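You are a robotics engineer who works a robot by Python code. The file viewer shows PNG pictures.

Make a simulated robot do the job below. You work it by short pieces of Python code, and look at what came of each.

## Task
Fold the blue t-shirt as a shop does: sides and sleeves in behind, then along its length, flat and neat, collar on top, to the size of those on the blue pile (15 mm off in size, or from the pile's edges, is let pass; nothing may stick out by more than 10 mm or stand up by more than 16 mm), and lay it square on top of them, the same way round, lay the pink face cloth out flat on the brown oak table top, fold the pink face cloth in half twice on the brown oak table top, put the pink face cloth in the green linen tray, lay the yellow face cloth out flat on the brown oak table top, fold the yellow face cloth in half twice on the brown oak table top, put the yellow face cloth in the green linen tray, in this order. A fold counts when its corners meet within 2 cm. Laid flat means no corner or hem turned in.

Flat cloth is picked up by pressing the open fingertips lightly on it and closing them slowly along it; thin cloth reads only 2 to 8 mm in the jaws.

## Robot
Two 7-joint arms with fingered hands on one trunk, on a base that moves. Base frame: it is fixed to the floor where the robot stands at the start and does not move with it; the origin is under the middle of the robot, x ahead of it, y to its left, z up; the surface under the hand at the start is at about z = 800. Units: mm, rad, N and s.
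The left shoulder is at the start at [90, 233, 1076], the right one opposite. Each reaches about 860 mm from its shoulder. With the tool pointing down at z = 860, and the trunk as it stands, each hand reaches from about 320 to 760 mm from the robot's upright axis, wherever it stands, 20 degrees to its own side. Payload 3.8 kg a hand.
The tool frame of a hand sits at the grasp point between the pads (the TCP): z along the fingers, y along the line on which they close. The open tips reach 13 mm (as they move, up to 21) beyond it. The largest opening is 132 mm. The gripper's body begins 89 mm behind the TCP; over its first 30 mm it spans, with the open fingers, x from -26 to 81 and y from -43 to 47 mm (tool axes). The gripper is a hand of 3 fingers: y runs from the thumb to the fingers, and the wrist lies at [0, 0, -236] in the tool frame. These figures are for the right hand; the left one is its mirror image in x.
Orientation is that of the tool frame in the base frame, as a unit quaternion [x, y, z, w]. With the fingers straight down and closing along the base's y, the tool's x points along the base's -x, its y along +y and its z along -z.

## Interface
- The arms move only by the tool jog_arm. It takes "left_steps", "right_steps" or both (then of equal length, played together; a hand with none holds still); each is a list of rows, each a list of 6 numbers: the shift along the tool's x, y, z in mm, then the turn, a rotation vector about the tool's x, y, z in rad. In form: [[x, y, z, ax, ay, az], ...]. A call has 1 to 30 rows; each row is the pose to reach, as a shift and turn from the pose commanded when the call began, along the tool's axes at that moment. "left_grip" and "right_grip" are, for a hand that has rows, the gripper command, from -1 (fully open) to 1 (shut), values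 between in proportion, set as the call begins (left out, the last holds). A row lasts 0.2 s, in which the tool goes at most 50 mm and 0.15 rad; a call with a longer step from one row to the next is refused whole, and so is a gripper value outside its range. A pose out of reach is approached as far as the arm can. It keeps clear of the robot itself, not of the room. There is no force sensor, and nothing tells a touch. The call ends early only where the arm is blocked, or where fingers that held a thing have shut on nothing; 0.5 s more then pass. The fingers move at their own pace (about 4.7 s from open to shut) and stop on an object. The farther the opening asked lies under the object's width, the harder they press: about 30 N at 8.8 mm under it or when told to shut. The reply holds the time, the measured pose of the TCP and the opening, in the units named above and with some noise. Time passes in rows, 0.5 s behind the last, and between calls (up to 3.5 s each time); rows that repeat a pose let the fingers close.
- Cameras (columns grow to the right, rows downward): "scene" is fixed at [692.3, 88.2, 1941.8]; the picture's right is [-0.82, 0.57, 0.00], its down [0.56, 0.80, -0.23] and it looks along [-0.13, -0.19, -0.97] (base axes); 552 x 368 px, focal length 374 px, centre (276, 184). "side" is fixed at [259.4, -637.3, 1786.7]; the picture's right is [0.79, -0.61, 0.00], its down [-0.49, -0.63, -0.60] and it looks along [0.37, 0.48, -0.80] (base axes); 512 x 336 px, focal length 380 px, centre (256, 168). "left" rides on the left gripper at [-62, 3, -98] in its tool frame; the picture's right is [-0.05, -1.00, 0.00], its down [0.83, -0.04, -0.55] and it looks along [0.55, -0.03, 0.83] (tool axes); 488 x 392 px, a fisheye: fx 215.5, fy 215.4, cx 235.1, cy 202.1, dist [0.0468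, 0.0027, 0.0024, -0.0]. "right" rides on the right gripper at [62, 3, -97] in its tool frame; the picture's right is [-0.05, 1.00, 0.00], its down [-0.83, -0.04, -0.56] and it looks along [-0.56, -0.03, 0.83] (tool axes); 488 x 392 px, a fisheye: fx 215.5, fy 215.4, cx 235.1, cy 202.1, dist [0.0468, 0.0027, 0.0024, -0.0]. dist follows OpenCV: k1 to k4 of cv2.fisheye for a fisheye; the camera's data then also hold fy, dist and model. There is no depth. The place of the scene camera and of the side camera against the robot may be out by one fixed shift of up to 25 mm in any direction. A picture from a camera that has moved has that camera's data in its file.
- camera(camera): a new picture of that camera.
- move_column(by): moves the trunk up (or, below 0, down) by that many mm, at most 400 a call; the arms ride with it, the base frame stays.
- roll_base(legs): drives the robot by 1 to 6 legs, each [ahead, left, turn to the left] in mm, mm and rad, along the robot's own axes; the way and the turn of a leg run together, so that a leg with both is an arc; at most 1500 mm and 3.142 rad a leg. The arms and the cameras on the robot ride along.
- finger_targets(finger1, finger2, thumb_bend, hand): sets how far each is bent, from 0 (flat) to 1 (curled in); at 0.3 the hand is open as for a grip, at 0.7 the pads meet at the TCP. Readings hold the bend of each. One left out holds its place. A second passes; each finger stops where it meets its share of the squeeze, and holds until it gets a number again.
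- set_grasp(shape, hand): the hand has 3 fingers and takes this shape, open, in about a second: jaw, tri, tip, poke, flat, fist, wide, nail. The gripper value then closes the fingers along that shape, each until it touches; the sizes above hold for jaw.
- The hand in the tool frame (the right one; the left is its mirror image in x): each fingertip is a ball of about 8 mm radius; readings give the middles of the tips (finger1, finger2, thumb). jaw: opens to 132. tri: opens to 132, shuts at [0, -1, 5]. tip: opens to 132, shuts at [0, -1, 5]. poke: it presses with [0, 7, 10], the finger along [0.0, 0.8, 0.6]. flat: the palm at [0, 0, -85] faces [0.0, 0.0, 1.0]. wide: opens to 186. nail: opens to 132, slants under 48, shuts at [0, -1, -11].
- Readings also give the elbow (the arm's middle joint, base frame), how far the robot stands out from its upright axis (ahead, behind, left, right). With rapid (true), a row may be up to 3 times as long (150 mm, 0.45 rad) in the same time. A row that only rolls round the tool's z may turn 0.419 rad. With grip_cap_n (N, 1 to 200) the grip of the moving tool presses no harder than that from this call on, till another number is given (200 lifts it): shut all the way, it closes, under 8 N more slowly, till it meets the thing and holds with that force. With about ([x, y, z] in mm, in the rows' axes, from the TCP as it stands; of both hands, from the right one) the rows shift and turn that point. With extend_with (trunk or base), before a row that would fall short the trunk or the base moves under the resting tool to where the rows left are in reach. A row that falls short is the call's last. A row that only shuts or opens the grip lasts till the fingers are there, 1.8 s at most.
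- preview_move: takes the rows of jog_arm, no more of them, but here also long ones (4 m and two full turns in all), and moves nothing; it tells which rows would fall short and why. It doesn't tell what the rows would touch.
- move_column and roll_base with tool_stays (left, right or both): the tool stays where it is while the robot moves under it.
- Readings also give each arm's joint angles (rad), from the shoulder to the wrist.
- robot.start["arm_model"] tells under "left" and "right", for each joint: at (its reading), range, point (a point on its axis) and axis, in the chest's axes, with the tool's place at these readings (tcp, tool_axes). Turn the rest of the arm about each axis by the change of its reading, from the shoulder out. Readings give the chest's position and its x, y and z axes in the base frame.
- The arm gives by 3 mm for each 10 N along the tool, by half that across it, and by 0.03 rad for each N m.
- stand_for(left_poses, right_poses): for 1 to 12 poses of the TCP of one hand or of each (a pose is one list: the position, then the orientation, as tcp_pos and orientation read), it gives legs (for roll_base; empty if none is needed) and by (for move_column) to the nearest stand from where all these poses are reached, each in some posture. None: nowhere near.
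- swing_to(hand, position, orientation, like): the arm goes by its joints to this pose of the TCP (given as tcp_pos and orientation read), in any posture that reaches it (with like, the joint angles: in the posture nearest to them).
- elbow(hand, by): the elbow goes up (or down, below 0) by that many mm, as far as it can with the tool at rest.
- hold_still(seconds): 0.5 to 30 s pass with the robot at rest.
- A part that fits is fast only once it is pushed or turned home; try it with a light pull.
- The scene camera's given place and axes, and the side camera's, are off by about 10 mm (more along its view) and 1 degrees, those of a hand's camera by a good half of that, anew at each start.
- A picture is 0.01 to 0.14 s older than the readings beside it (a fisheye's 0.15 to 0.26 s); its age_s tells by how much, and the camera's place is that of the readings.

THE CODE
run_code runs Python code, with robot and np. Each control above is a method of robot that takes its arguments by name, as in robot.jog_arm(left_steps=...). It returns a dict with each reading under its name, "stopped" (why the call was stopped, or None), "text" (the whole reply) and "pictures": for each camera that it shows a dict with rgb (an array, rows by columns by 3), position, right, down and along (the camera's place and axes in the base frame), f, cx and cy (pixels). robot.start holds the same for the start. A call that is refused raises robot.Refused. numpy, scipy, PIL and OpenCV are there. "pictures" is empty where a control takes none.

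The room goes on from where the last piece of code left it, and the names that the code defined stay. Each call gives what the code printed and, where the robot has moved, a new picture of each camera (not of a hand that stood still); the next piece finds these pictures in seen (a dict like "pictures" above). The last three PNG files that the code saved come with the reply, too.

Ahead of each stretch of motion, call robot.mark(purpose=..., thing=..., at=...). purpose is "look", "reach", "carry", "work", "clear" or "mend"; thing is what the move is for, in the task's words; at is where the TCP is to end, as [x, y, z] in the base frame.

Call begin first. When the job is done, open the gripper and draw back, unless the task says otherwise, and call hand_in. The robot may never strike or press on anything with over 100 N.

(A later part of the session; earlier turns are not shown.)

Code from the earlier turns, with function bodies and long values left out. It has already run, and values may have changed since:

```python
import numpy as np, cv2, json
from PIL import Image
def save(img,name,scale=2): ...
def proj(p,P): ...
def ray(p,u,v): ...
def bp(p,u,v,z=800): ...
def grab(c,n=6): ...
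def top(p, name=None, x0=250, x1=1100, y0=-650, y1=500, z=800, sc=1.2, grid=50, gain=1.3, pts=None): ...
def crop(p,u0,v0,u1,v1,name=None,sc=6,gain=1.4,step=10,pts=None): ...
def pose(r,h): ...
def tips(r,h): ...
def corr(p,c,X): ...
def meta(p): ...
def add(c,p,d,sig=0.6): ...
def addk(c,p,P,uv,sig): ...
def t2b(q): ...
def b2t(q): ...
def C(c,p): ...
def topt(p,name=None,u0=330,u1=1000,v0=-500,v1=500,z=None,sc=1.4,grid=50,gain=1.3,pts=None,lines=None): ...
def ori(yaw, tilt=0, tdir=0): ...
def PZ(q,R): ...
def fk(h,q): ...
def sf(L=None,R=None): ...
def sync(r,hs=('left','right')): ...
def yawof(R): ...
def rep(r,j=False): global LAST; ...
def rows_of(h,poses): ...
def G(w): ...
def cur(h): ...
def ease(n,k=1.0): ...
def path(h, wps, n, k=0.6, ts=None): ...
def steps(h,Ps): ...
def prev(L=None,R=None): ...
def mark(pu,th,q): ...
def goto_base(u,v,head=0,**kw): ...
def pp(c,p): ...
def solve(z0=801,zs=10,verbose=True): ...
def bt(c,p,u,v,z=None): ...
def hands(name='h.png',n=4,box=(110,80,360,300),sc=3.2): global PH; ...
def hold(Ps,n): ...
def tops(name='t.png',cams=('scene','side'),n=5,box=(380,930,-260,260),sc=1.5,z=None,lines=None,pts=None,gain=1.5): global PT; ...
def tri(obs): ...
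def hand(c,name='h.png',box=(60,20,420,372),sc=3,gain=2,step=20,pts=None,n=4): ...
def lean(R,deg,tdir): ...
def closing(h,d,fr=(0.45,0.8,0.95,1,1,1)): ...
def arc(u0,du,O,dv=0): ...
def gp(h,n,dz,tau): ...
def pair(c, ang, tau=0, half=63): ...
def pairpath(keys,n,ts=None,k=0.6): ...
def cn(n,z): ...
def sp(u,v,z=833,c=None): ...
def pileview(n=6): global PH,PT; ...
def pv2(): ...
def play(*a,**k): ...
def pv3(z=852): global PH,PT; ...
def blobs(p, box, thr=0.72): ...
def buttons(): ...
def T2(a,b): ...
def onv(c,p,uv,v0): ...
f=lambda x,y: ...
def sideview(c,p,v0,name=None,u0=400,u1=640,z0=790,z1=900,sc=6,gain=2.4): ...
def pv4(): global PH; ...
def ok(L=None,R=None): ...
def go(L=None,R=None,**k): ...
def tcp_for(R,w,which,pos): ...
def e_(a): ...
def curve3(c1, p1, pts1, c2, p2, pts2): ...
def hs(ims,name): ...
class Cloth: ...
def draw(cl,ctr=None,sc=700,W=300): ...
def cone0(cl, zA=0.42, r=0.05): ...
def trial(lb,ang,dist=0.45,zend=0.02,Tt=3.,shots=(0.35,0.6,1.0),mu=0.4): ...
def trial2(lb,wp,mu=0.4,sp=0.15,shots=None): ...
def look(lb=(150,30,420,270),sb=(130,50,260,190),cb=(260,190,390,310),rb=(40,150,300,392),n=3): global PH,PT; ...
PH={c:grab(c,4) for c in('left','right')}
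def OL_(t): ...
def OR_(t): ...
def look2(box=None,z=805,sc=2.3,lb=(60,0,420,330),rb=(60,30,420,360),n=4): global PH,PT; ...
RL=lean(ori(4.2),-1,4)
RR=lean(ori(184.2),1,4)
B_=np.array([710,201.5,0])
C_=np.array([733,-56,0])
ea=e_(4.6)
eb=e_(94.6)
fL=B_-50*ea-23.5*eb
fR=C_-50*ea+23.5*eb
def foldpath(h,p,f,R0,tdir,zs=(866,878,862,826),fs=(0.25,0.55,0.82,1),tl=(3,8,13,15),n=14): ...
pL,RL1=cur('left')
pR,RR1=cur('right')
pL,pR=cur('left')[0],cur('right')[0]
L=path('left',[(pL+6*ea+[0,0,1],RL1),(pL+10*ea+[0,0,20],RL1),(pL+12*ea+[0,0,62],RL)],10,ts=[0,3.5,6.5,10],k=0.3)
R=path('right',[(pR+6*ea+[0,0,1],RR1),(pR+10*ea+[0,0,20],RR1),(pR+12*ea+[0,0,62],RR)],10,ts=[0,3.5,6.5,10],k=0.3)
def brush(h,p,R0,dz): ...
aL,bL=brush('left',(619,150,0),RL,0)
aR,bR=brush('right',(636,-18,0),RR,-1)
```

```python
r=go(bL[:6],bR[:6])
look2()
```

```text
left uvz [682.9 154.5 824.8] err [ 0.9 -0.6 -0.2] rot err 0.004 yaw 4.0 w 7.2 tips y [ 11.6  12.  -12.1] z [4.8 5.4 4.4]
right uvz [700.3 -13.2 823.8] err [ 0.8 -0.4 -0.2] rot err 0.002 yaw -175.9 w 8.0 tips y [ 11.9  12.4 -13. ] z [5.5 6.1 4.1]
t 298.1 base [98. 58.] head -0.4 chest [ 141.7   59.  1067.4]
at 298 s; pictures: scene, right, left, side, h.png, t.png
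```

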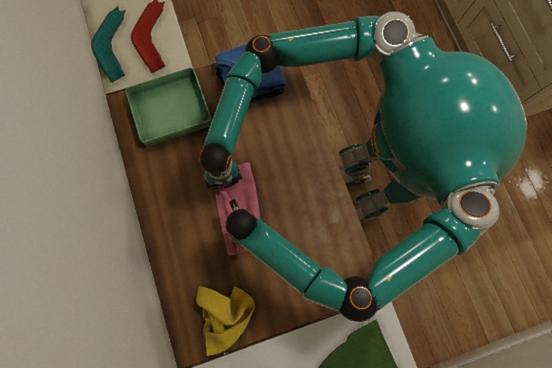

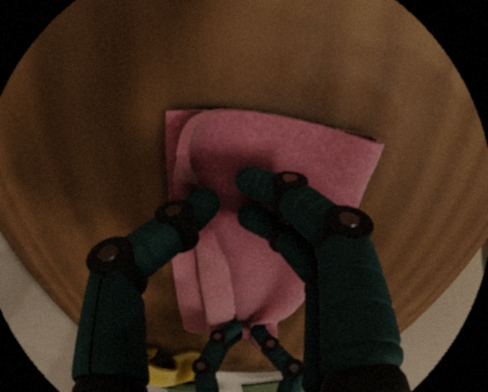

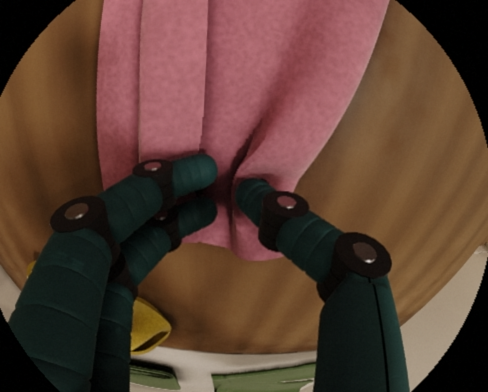

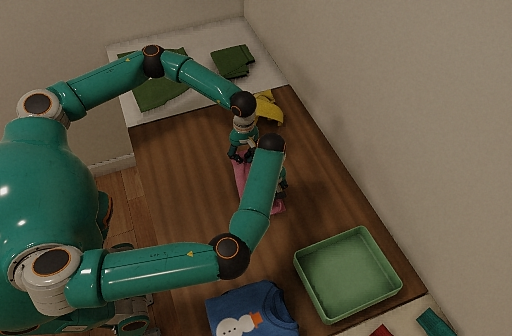

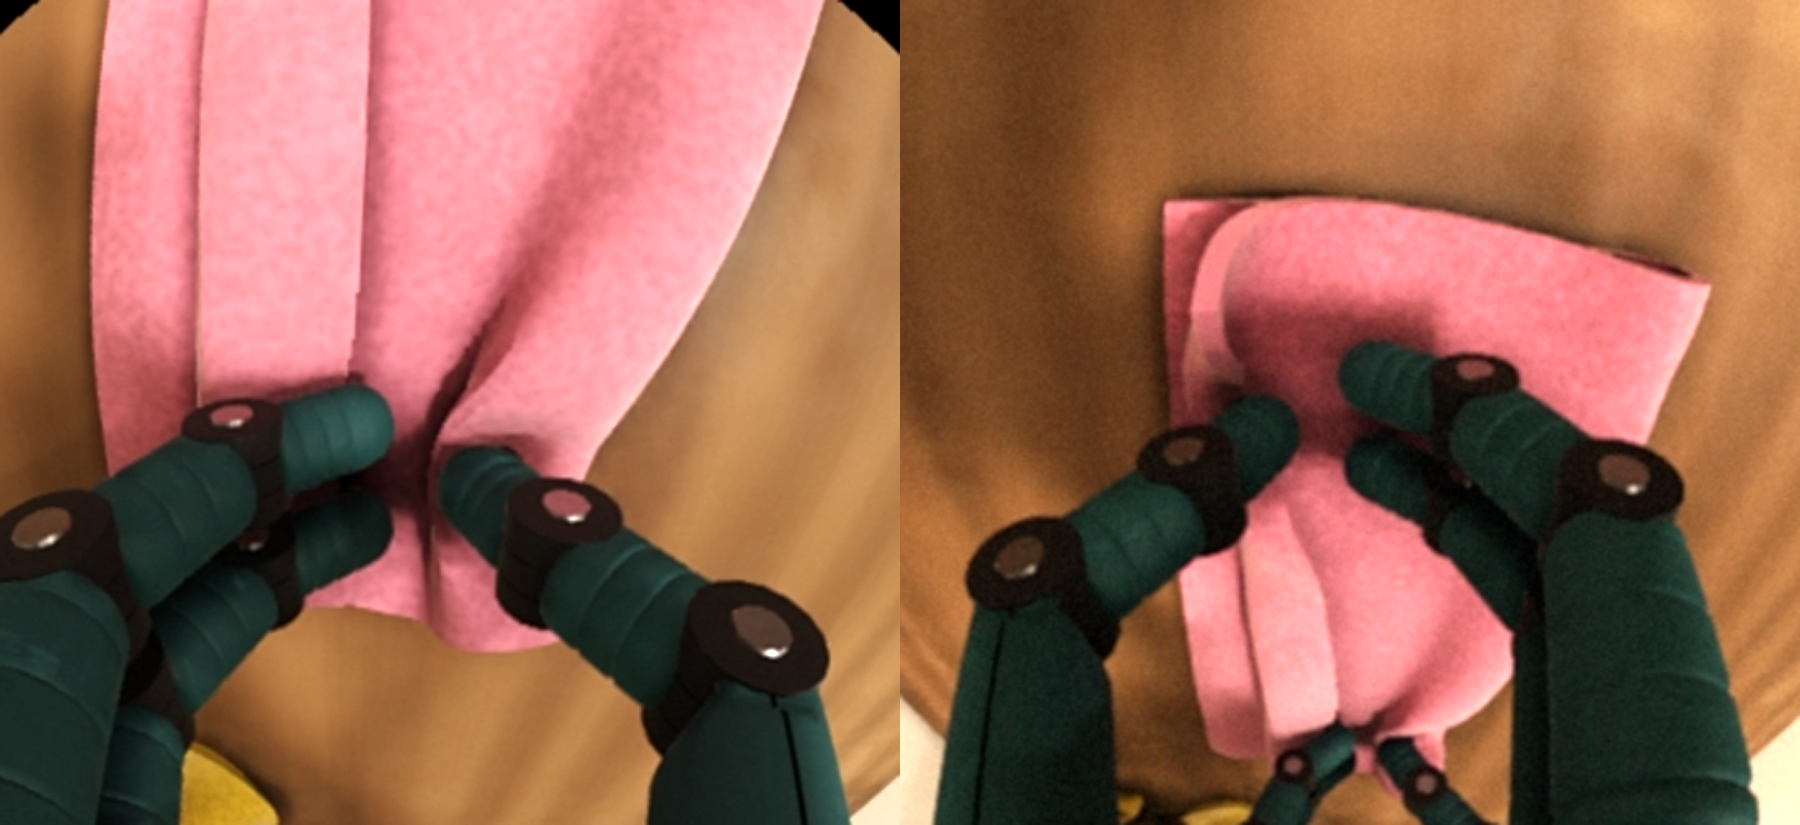

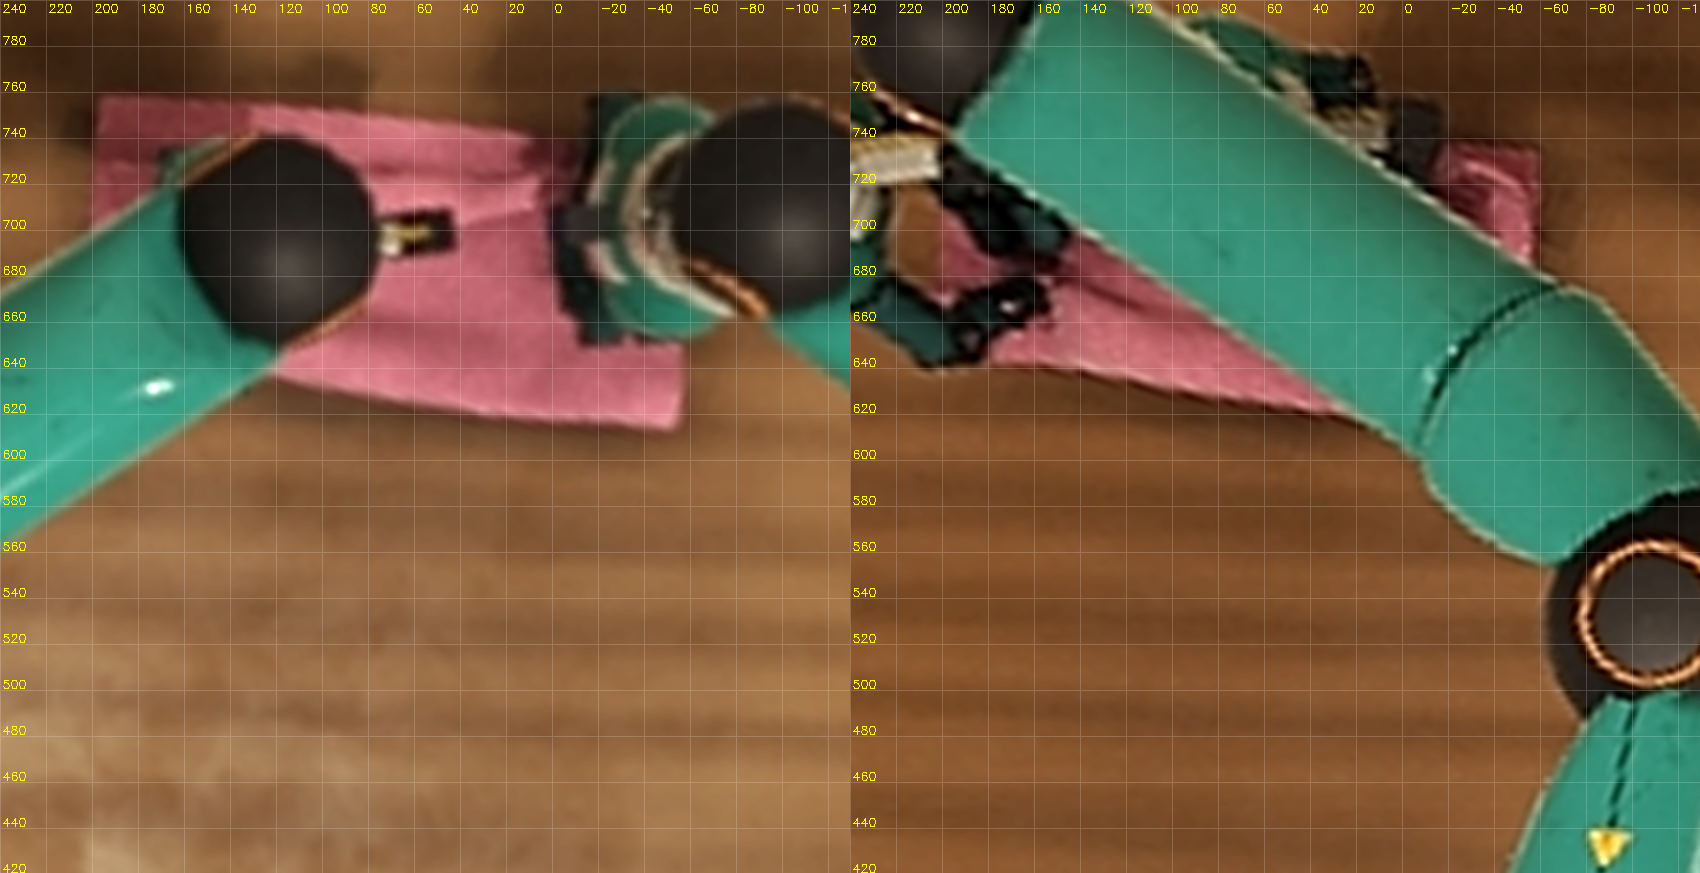

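```python
mark('mend','pink face cloth hem',(738,-12,826))
pL,pR=cur('left')[0],cur('right')[0]
L=path('left',[(pL+[0,0,38],None)],7)
R=path('right',[((728,-11,824.5),None),((740,-10,826),None),((745,-8,850),None)],7)
r=go(L,R)
look2(box=(540,840,-130,240))
```

```text
left uvz [682.9 154.3 862.7] err [ 0.8 -0.8 -0.3] rot err 0.005 yaw 4.0 w 7.2 tips y [ 11.6  12.  -12.1] z [4.8 5.4 4.4]
right uvz [746.4  -9.2 850.3] err [ 1.4 -1.2  0.3] rot err 0.003 yaw -175.9 w 8.2 tips y [ 11.9  12.4 -13. ] z [5.5 6.1 4.1]
t 300.0 base [97.9 57.9] head -0.4 chest [ 141.6   58.9 1068. ]
at 300 s; pictures: scene, right, left, side, h.png, t.png
```

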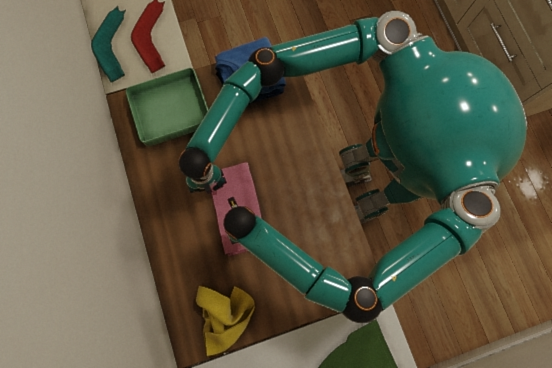

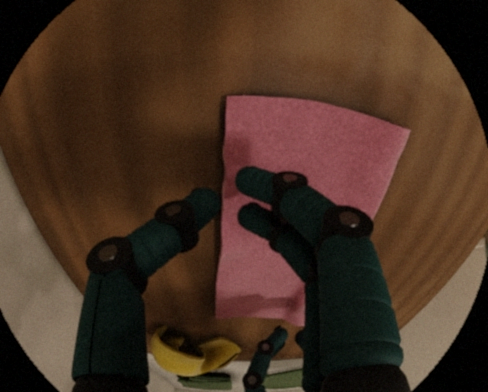

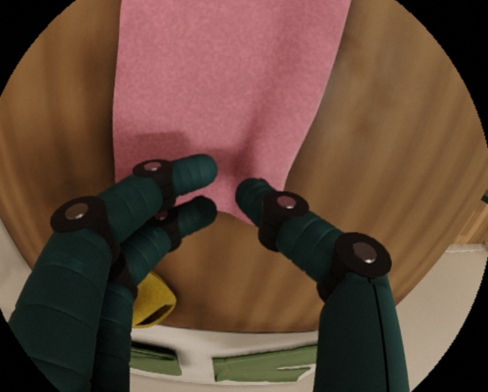

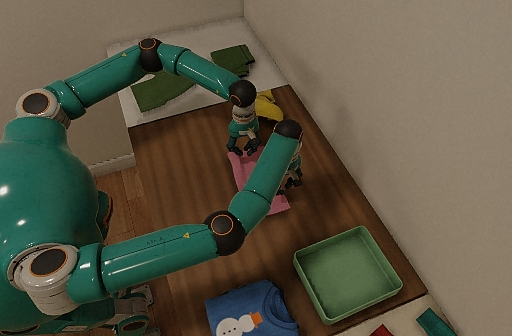

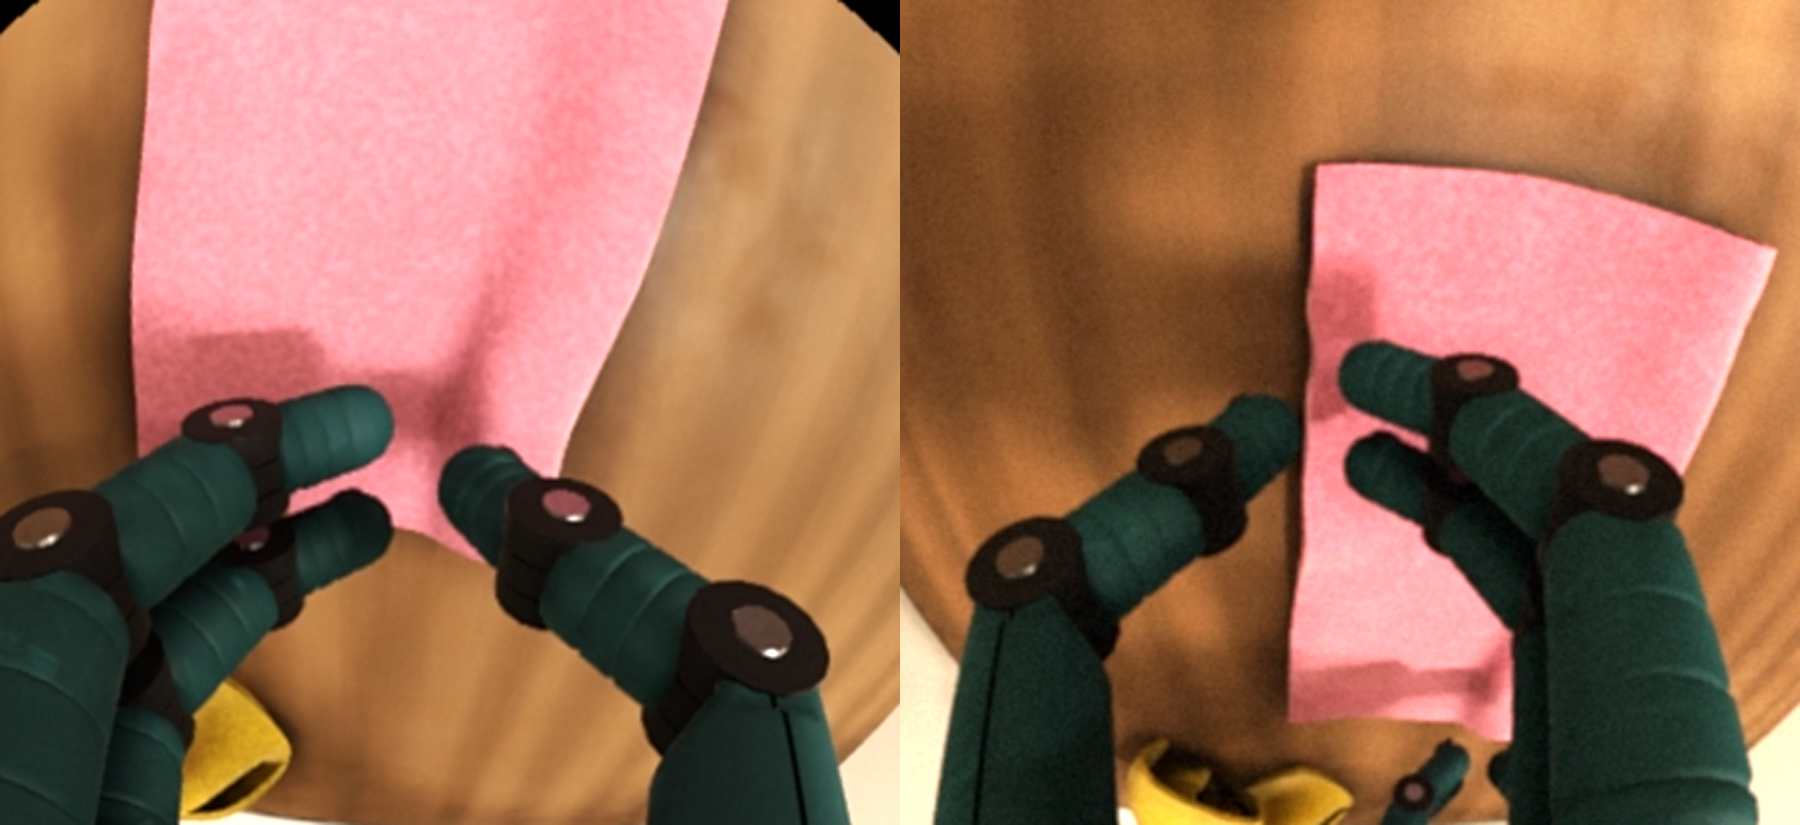

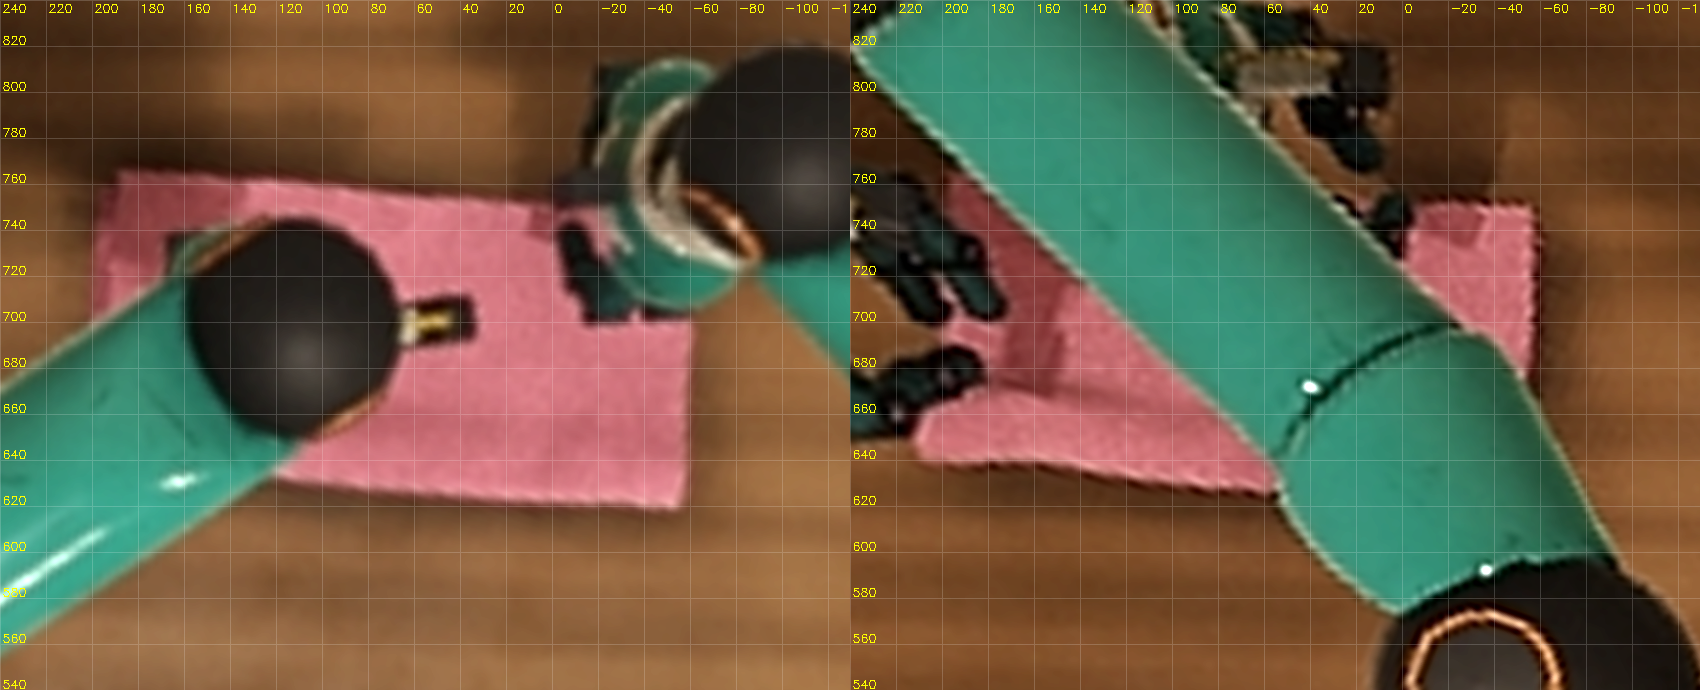

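```python
mark('reach','pink face cloth left end',(703,180,816))
RL=ori(86,3,86)
L=path('left',[((695,172,868),ori(45,2,86)),((703,181,856),RL)],13,k=0.3)
R=path('right',[((700,-70,885),None),((600,-150,905),ori(180))],13)
r=go(L,R,wl=34,wr=30)
look2(box=(540,840,-130,240),lb=(40,20,420,350))
Image.fromarray(topt(C('left',PH['left']),None,600,800,110,240,z=806,sc=5,grid=10,gain=1.7)).save('a.png')
```

```text
left uvz [704.  180.7 855.9] err [ 1.  -0.3 -0.1] rot err 0.004 yaw 86.2 w 32.9 tips y [ 25.   24.8 -25.5] z [5.5 6.  4.1]
right uvz [ 600.9 -150.8  904.6] err [ 0.9 -0.8 -0.4] rot err 0.005 yaw -179.8 w 30.8 tips y [ 22.4  22.7 -24.4] z [5.  5.3 3.7]
t 303.1 base [97.9 57.9] head -0.4 chest [ 141.5   59.  1067.9]
at 303 s; pictures: scene, right, left, side, h.png, t.png, a.png
```

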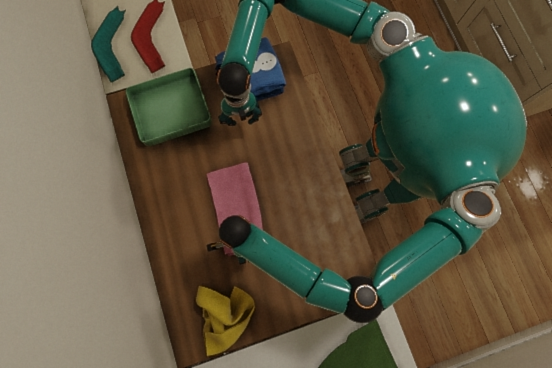

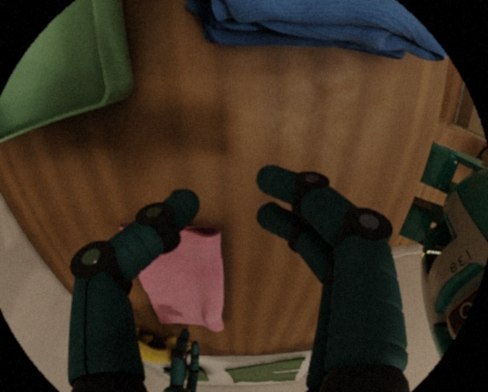

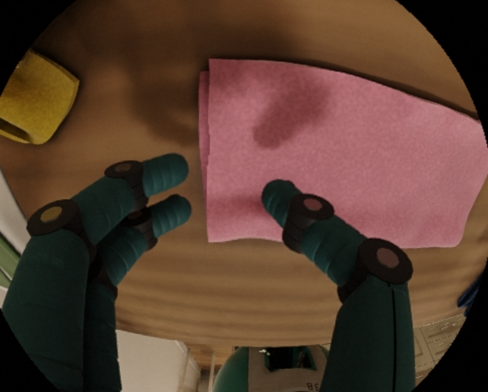

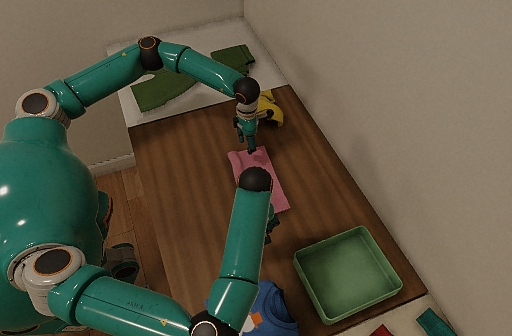

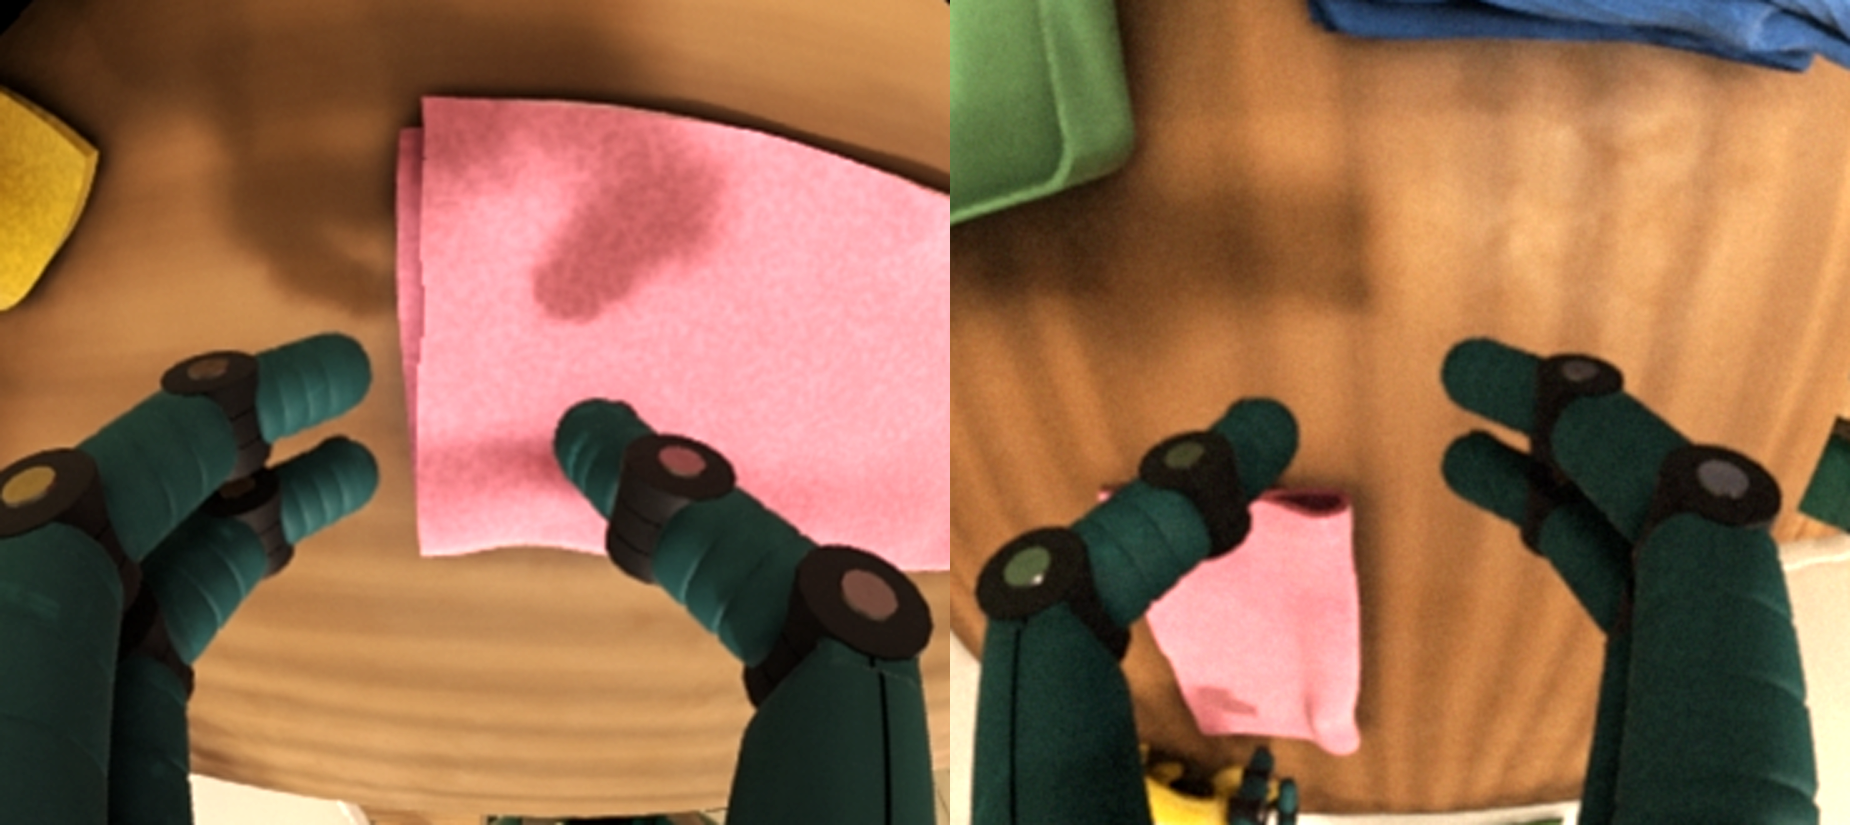

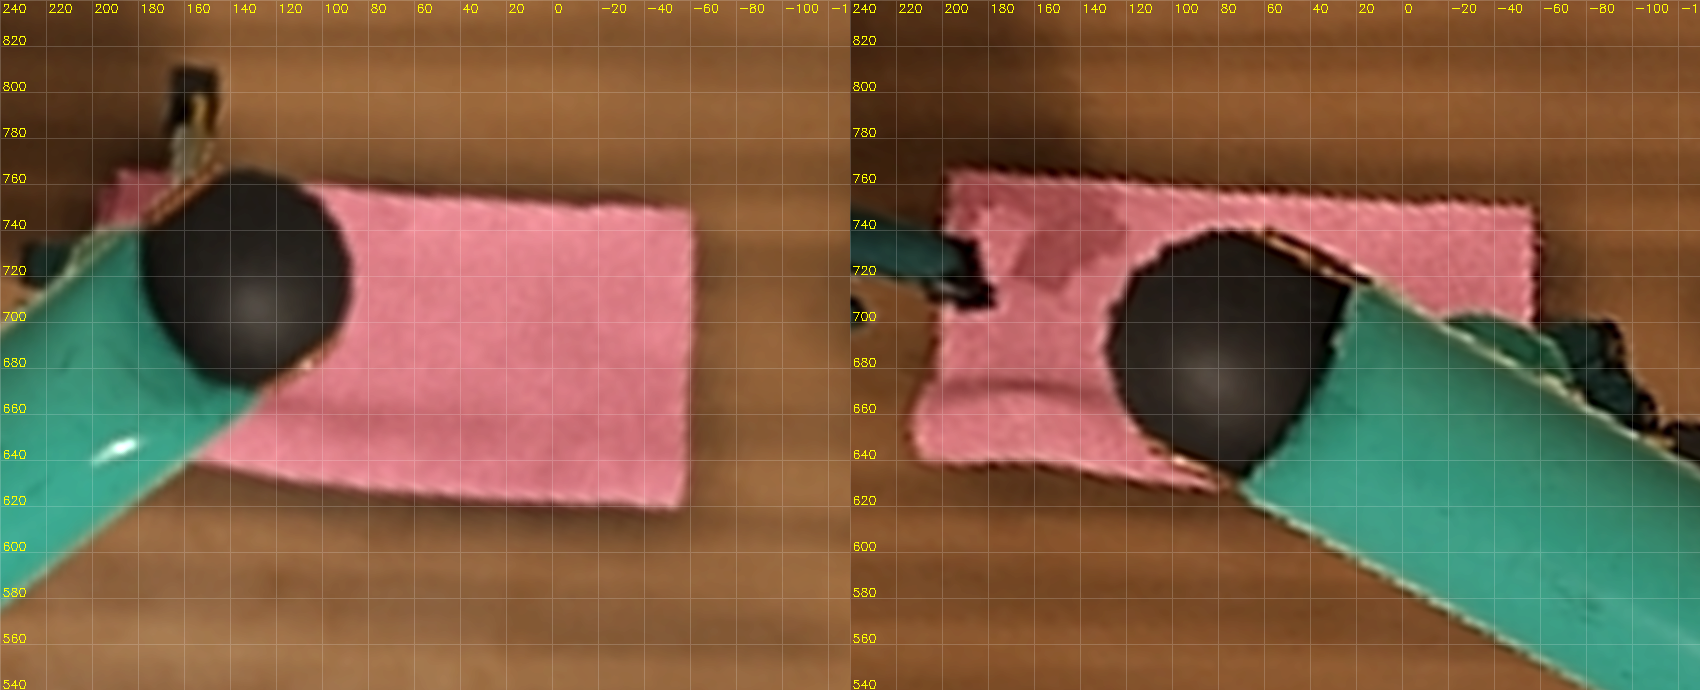

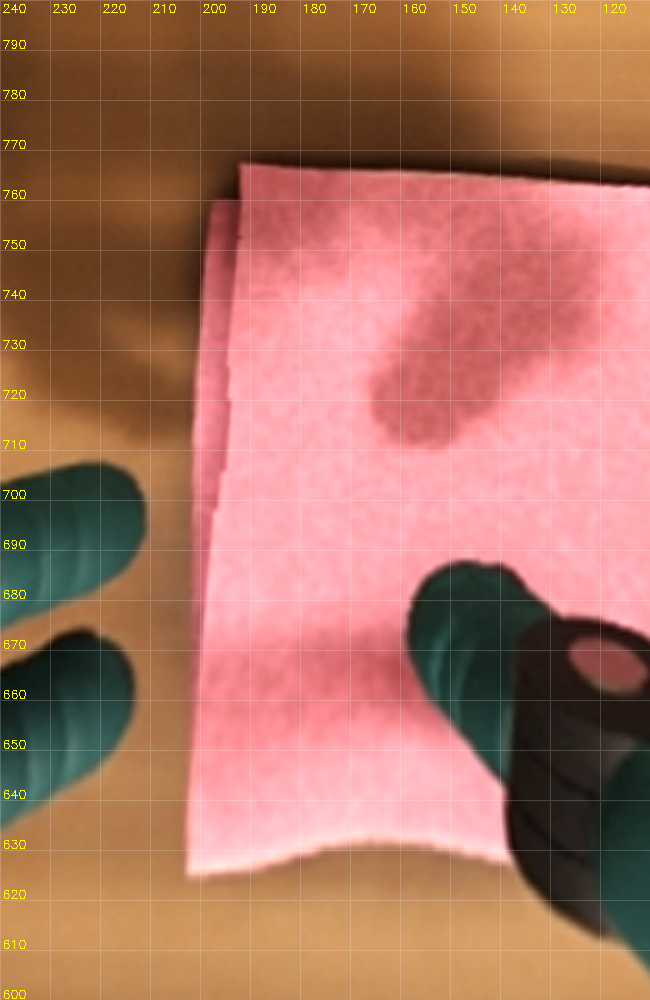

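```python
RL=ori(88,3.5,268); g2=np.array([703,182,814.3])
L=path('left',[(g2+[0,0,16],RL),(g2,RL)],7)
r=go(L,None,wl=37)
hand('left','a.png',box=(110,60,360,300),sc=3.6,gain=1.7,step=0)
mark('work','pink face cloth second fold',(702,165,840))
L=closing('left',-18*e_(88)+[0,0,0.5],fr=(0.25,0.5,0.72,0.9,1,1,1,1))
r=go(L,None,wl=0,grip_cap_n=14)
hand('left','h.png',box=(110,40,360,300),sc=3.6,gain=1.7,step=0)
```

```text
left uvz [704.  181.  815.6] err [ 1.  -1.   1.3] rot err 0.006 yaw 88.2 w 36.1 tips y [ 26.6  26.4 -27. ] z [5.9 6.  3.8]
right uvz [ 601.  -150.7  904.6] err [ 1.  -0.7 -0.4] rot err 0.005 yaw -179.8 w 30.8 tips y [ 22.4  22.7 -24.4] z [5.  5.3 3.7]
t 304.7 base [98. 58.] head -0.4 chest [ 141.5   58.9 1068. ]
left uvz [703.6 162.7 816.9] err [ 1.2 -1.3  2.1] rot err 0.004 yaw 88.1 w 1.1 tips y [ 10.3  10.6 -11.6] z [6.3 6.6 3.8]
right uvz [ 600.7 -150.8  904.5] err [ 0.7 -0.8 -0.5] rot err 0.005 yaw -179.8 w 30.8 tips y [ 22.4  22.7 -24.4] z [5.  5.3 3.7]
t 306.8 base [97.9 57.9] head -0.4 chest [ 141.3   58.9 1067.9]
at 307 s; pictures: scene, left, side, a.png, h.png
```

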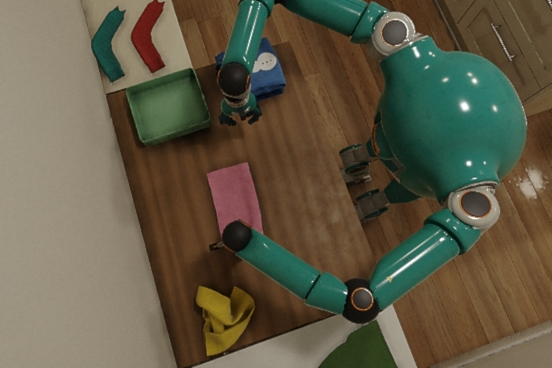

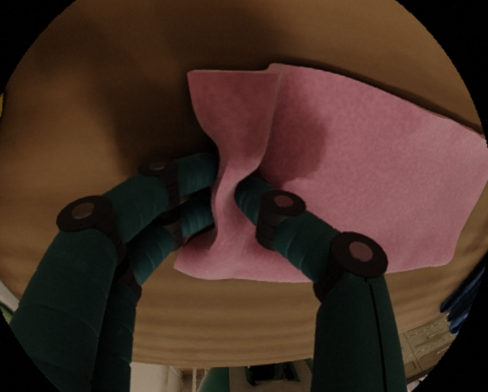

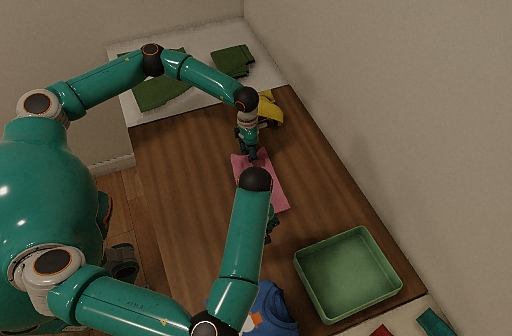

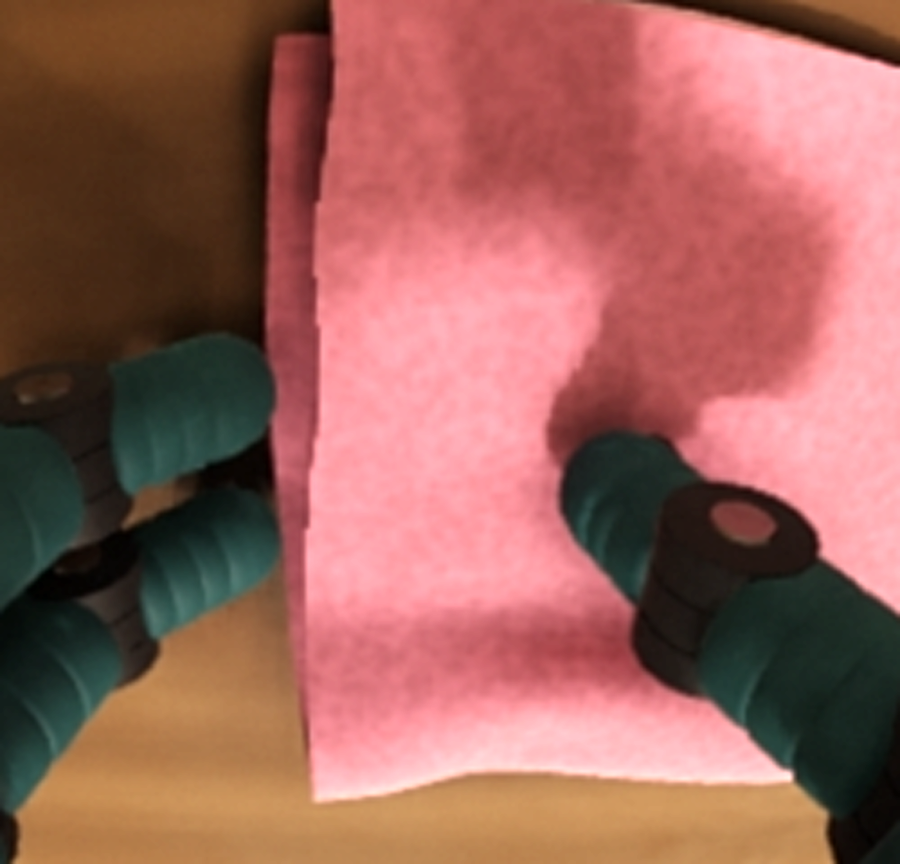

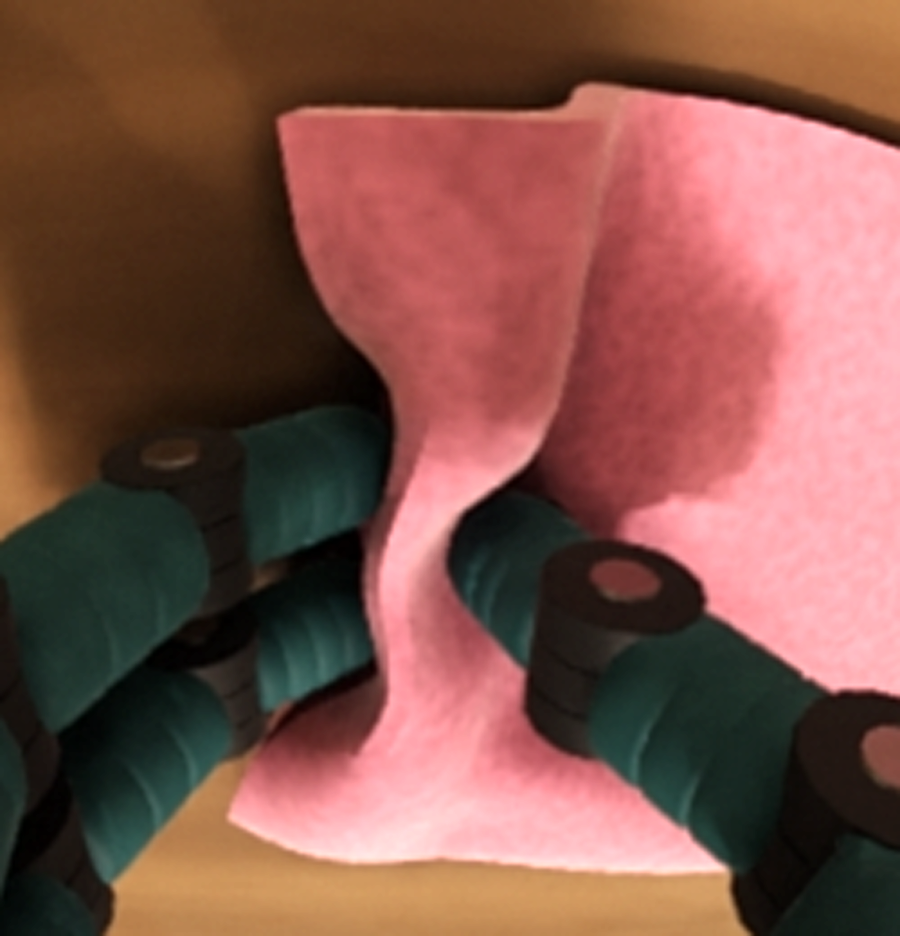

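```python
p0=cur('left')[0]
L=path('left',[(p0+[0,-8,32],None)],4)
r=go(L,None)
look2(box=(540,840,-130,240),lb=(100,20,488,350),rb=(90,200,260,392))
crop(PH['right'],110,215,260,392,'a.png',sc=6,gain=2.2,step=0);
```

```text
left uvz [702.8 156.3 846.6] err [ 0.4  0.3 -0.2] rot err 0.007 yaw 88.2 w 0.6 tips y [ 10.3  10.6 -11.6] z [6.3 6.6 3.8]
right uvz [ 601.1 -150.6  904.5] err [ 1.1 -0.6 -0.5] rot err 0.005 yaw -179.8 w 30.8 tips y [ 22.4  22.7 -24.4] z [5.  5.3 3.7]
t 308.7 base [98. 58.] head -0.4 chest [ 141.7   59.  1067.9]
at 309 s; pictures: scene, left, side, h.png, t.png, a.png
```

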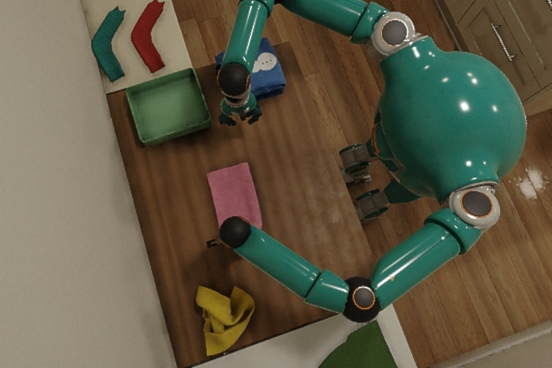

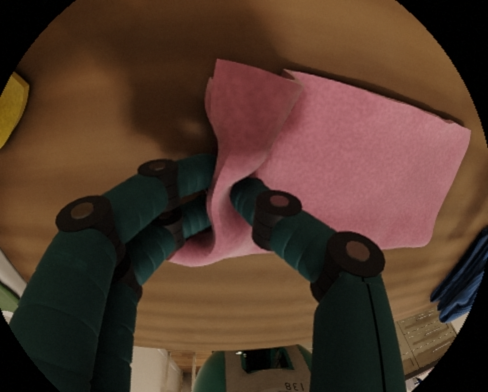

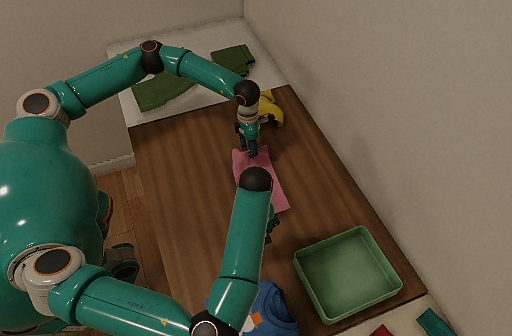

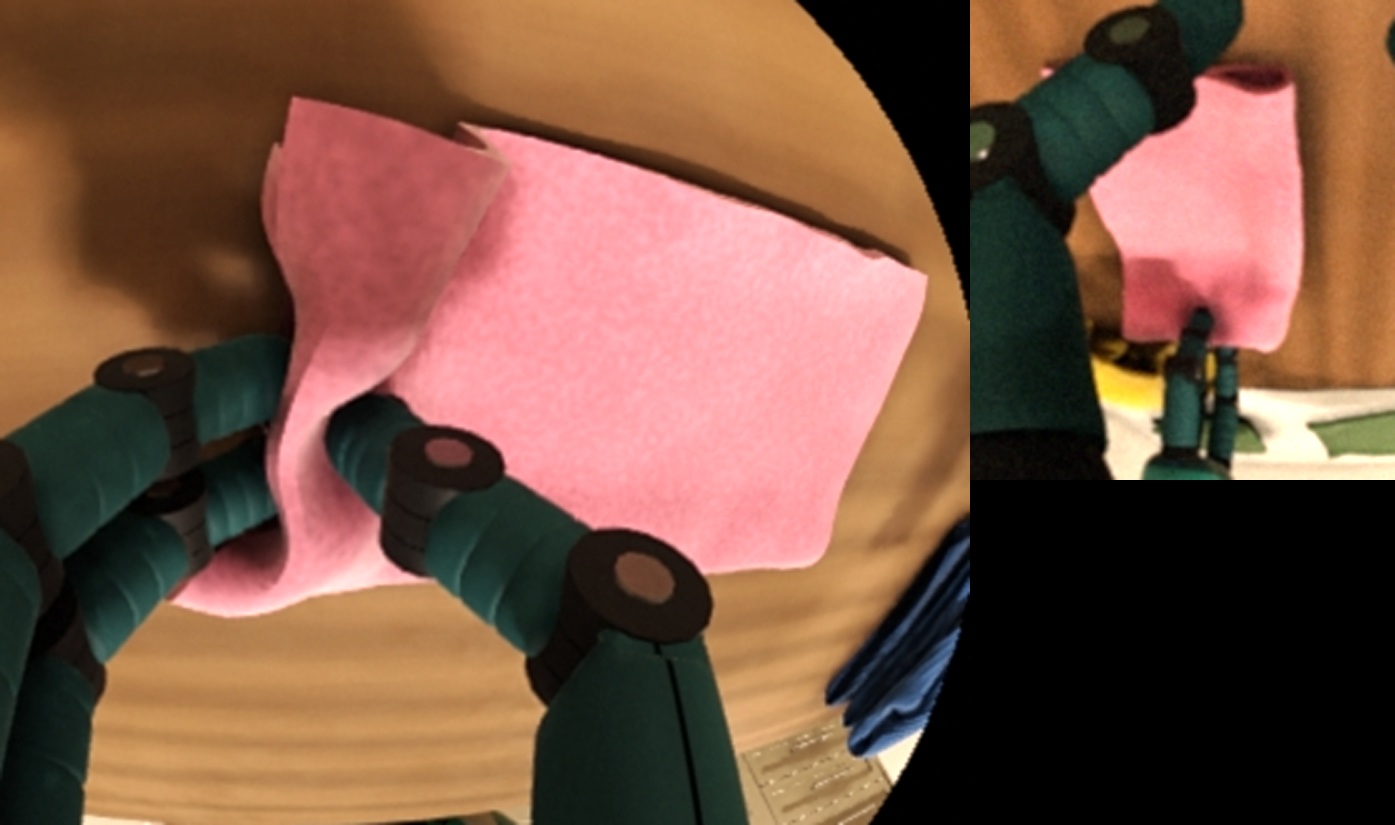

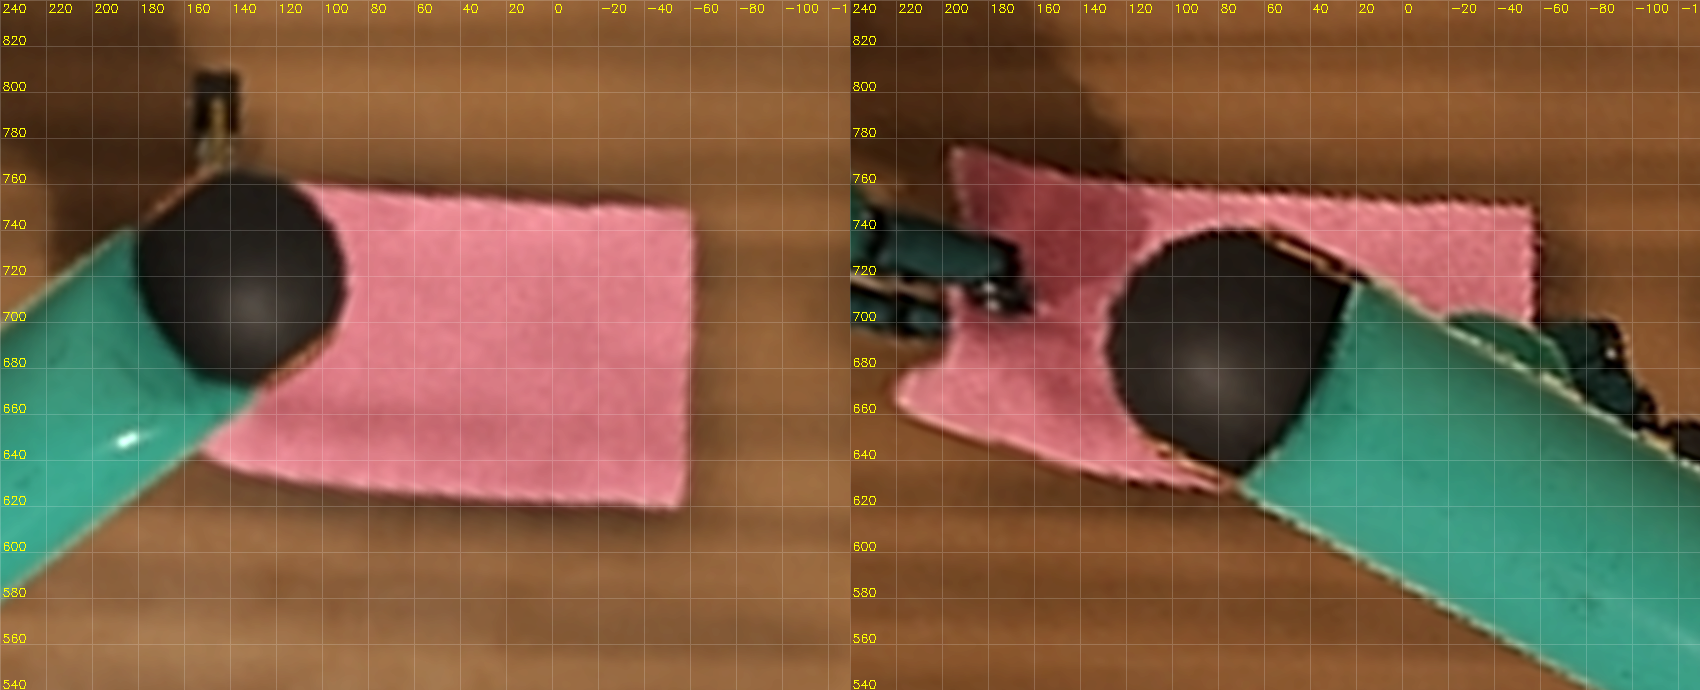

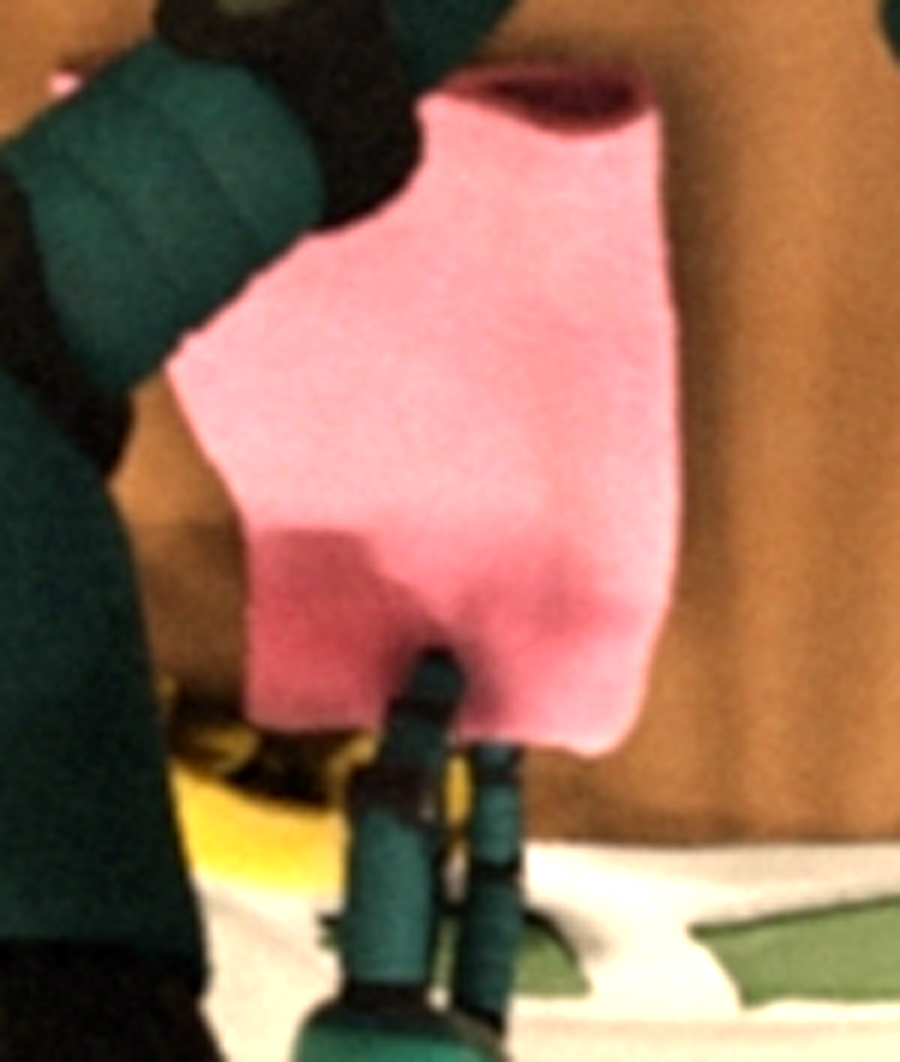

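```python
p0=cur('left')[0]; f2=np.array([688.5,-8,834]); R0=ori(87.5)
mark('work','pink face cloth second fold',f2)
L=foldpath('left',p0,f2,R0,88,zs=(876,888,870,834),tl=(0,4,8,10),n=15)
r=go(L,None)
look2(box=(560,840,-130,200),lb=(60,20,440,350),rb=(90,180,280,392))
```

```text
left uvz [689.   -7.7 834. ] err [0.5 0.3 0. ] rot err 0.004 yaw 87.7 w 0.4 tips y [ 10.3  10.6 -10.2] z [6.3 6.6 3.8]
right uvz [ 601.  -150.6  904.5] err [ 1.  -0.6 -0.5] rot err 0.005 yaw -179.8 w 30.8 tips y [ 22.4  22.7 -24.4] z [5.  5.3 3.7]
t 312.2 base [98. 58.] head -0.4 chest [ 141.5   59.  1067.9]
at 312 s; pictures: scene, left, side, h.png, t.png
```

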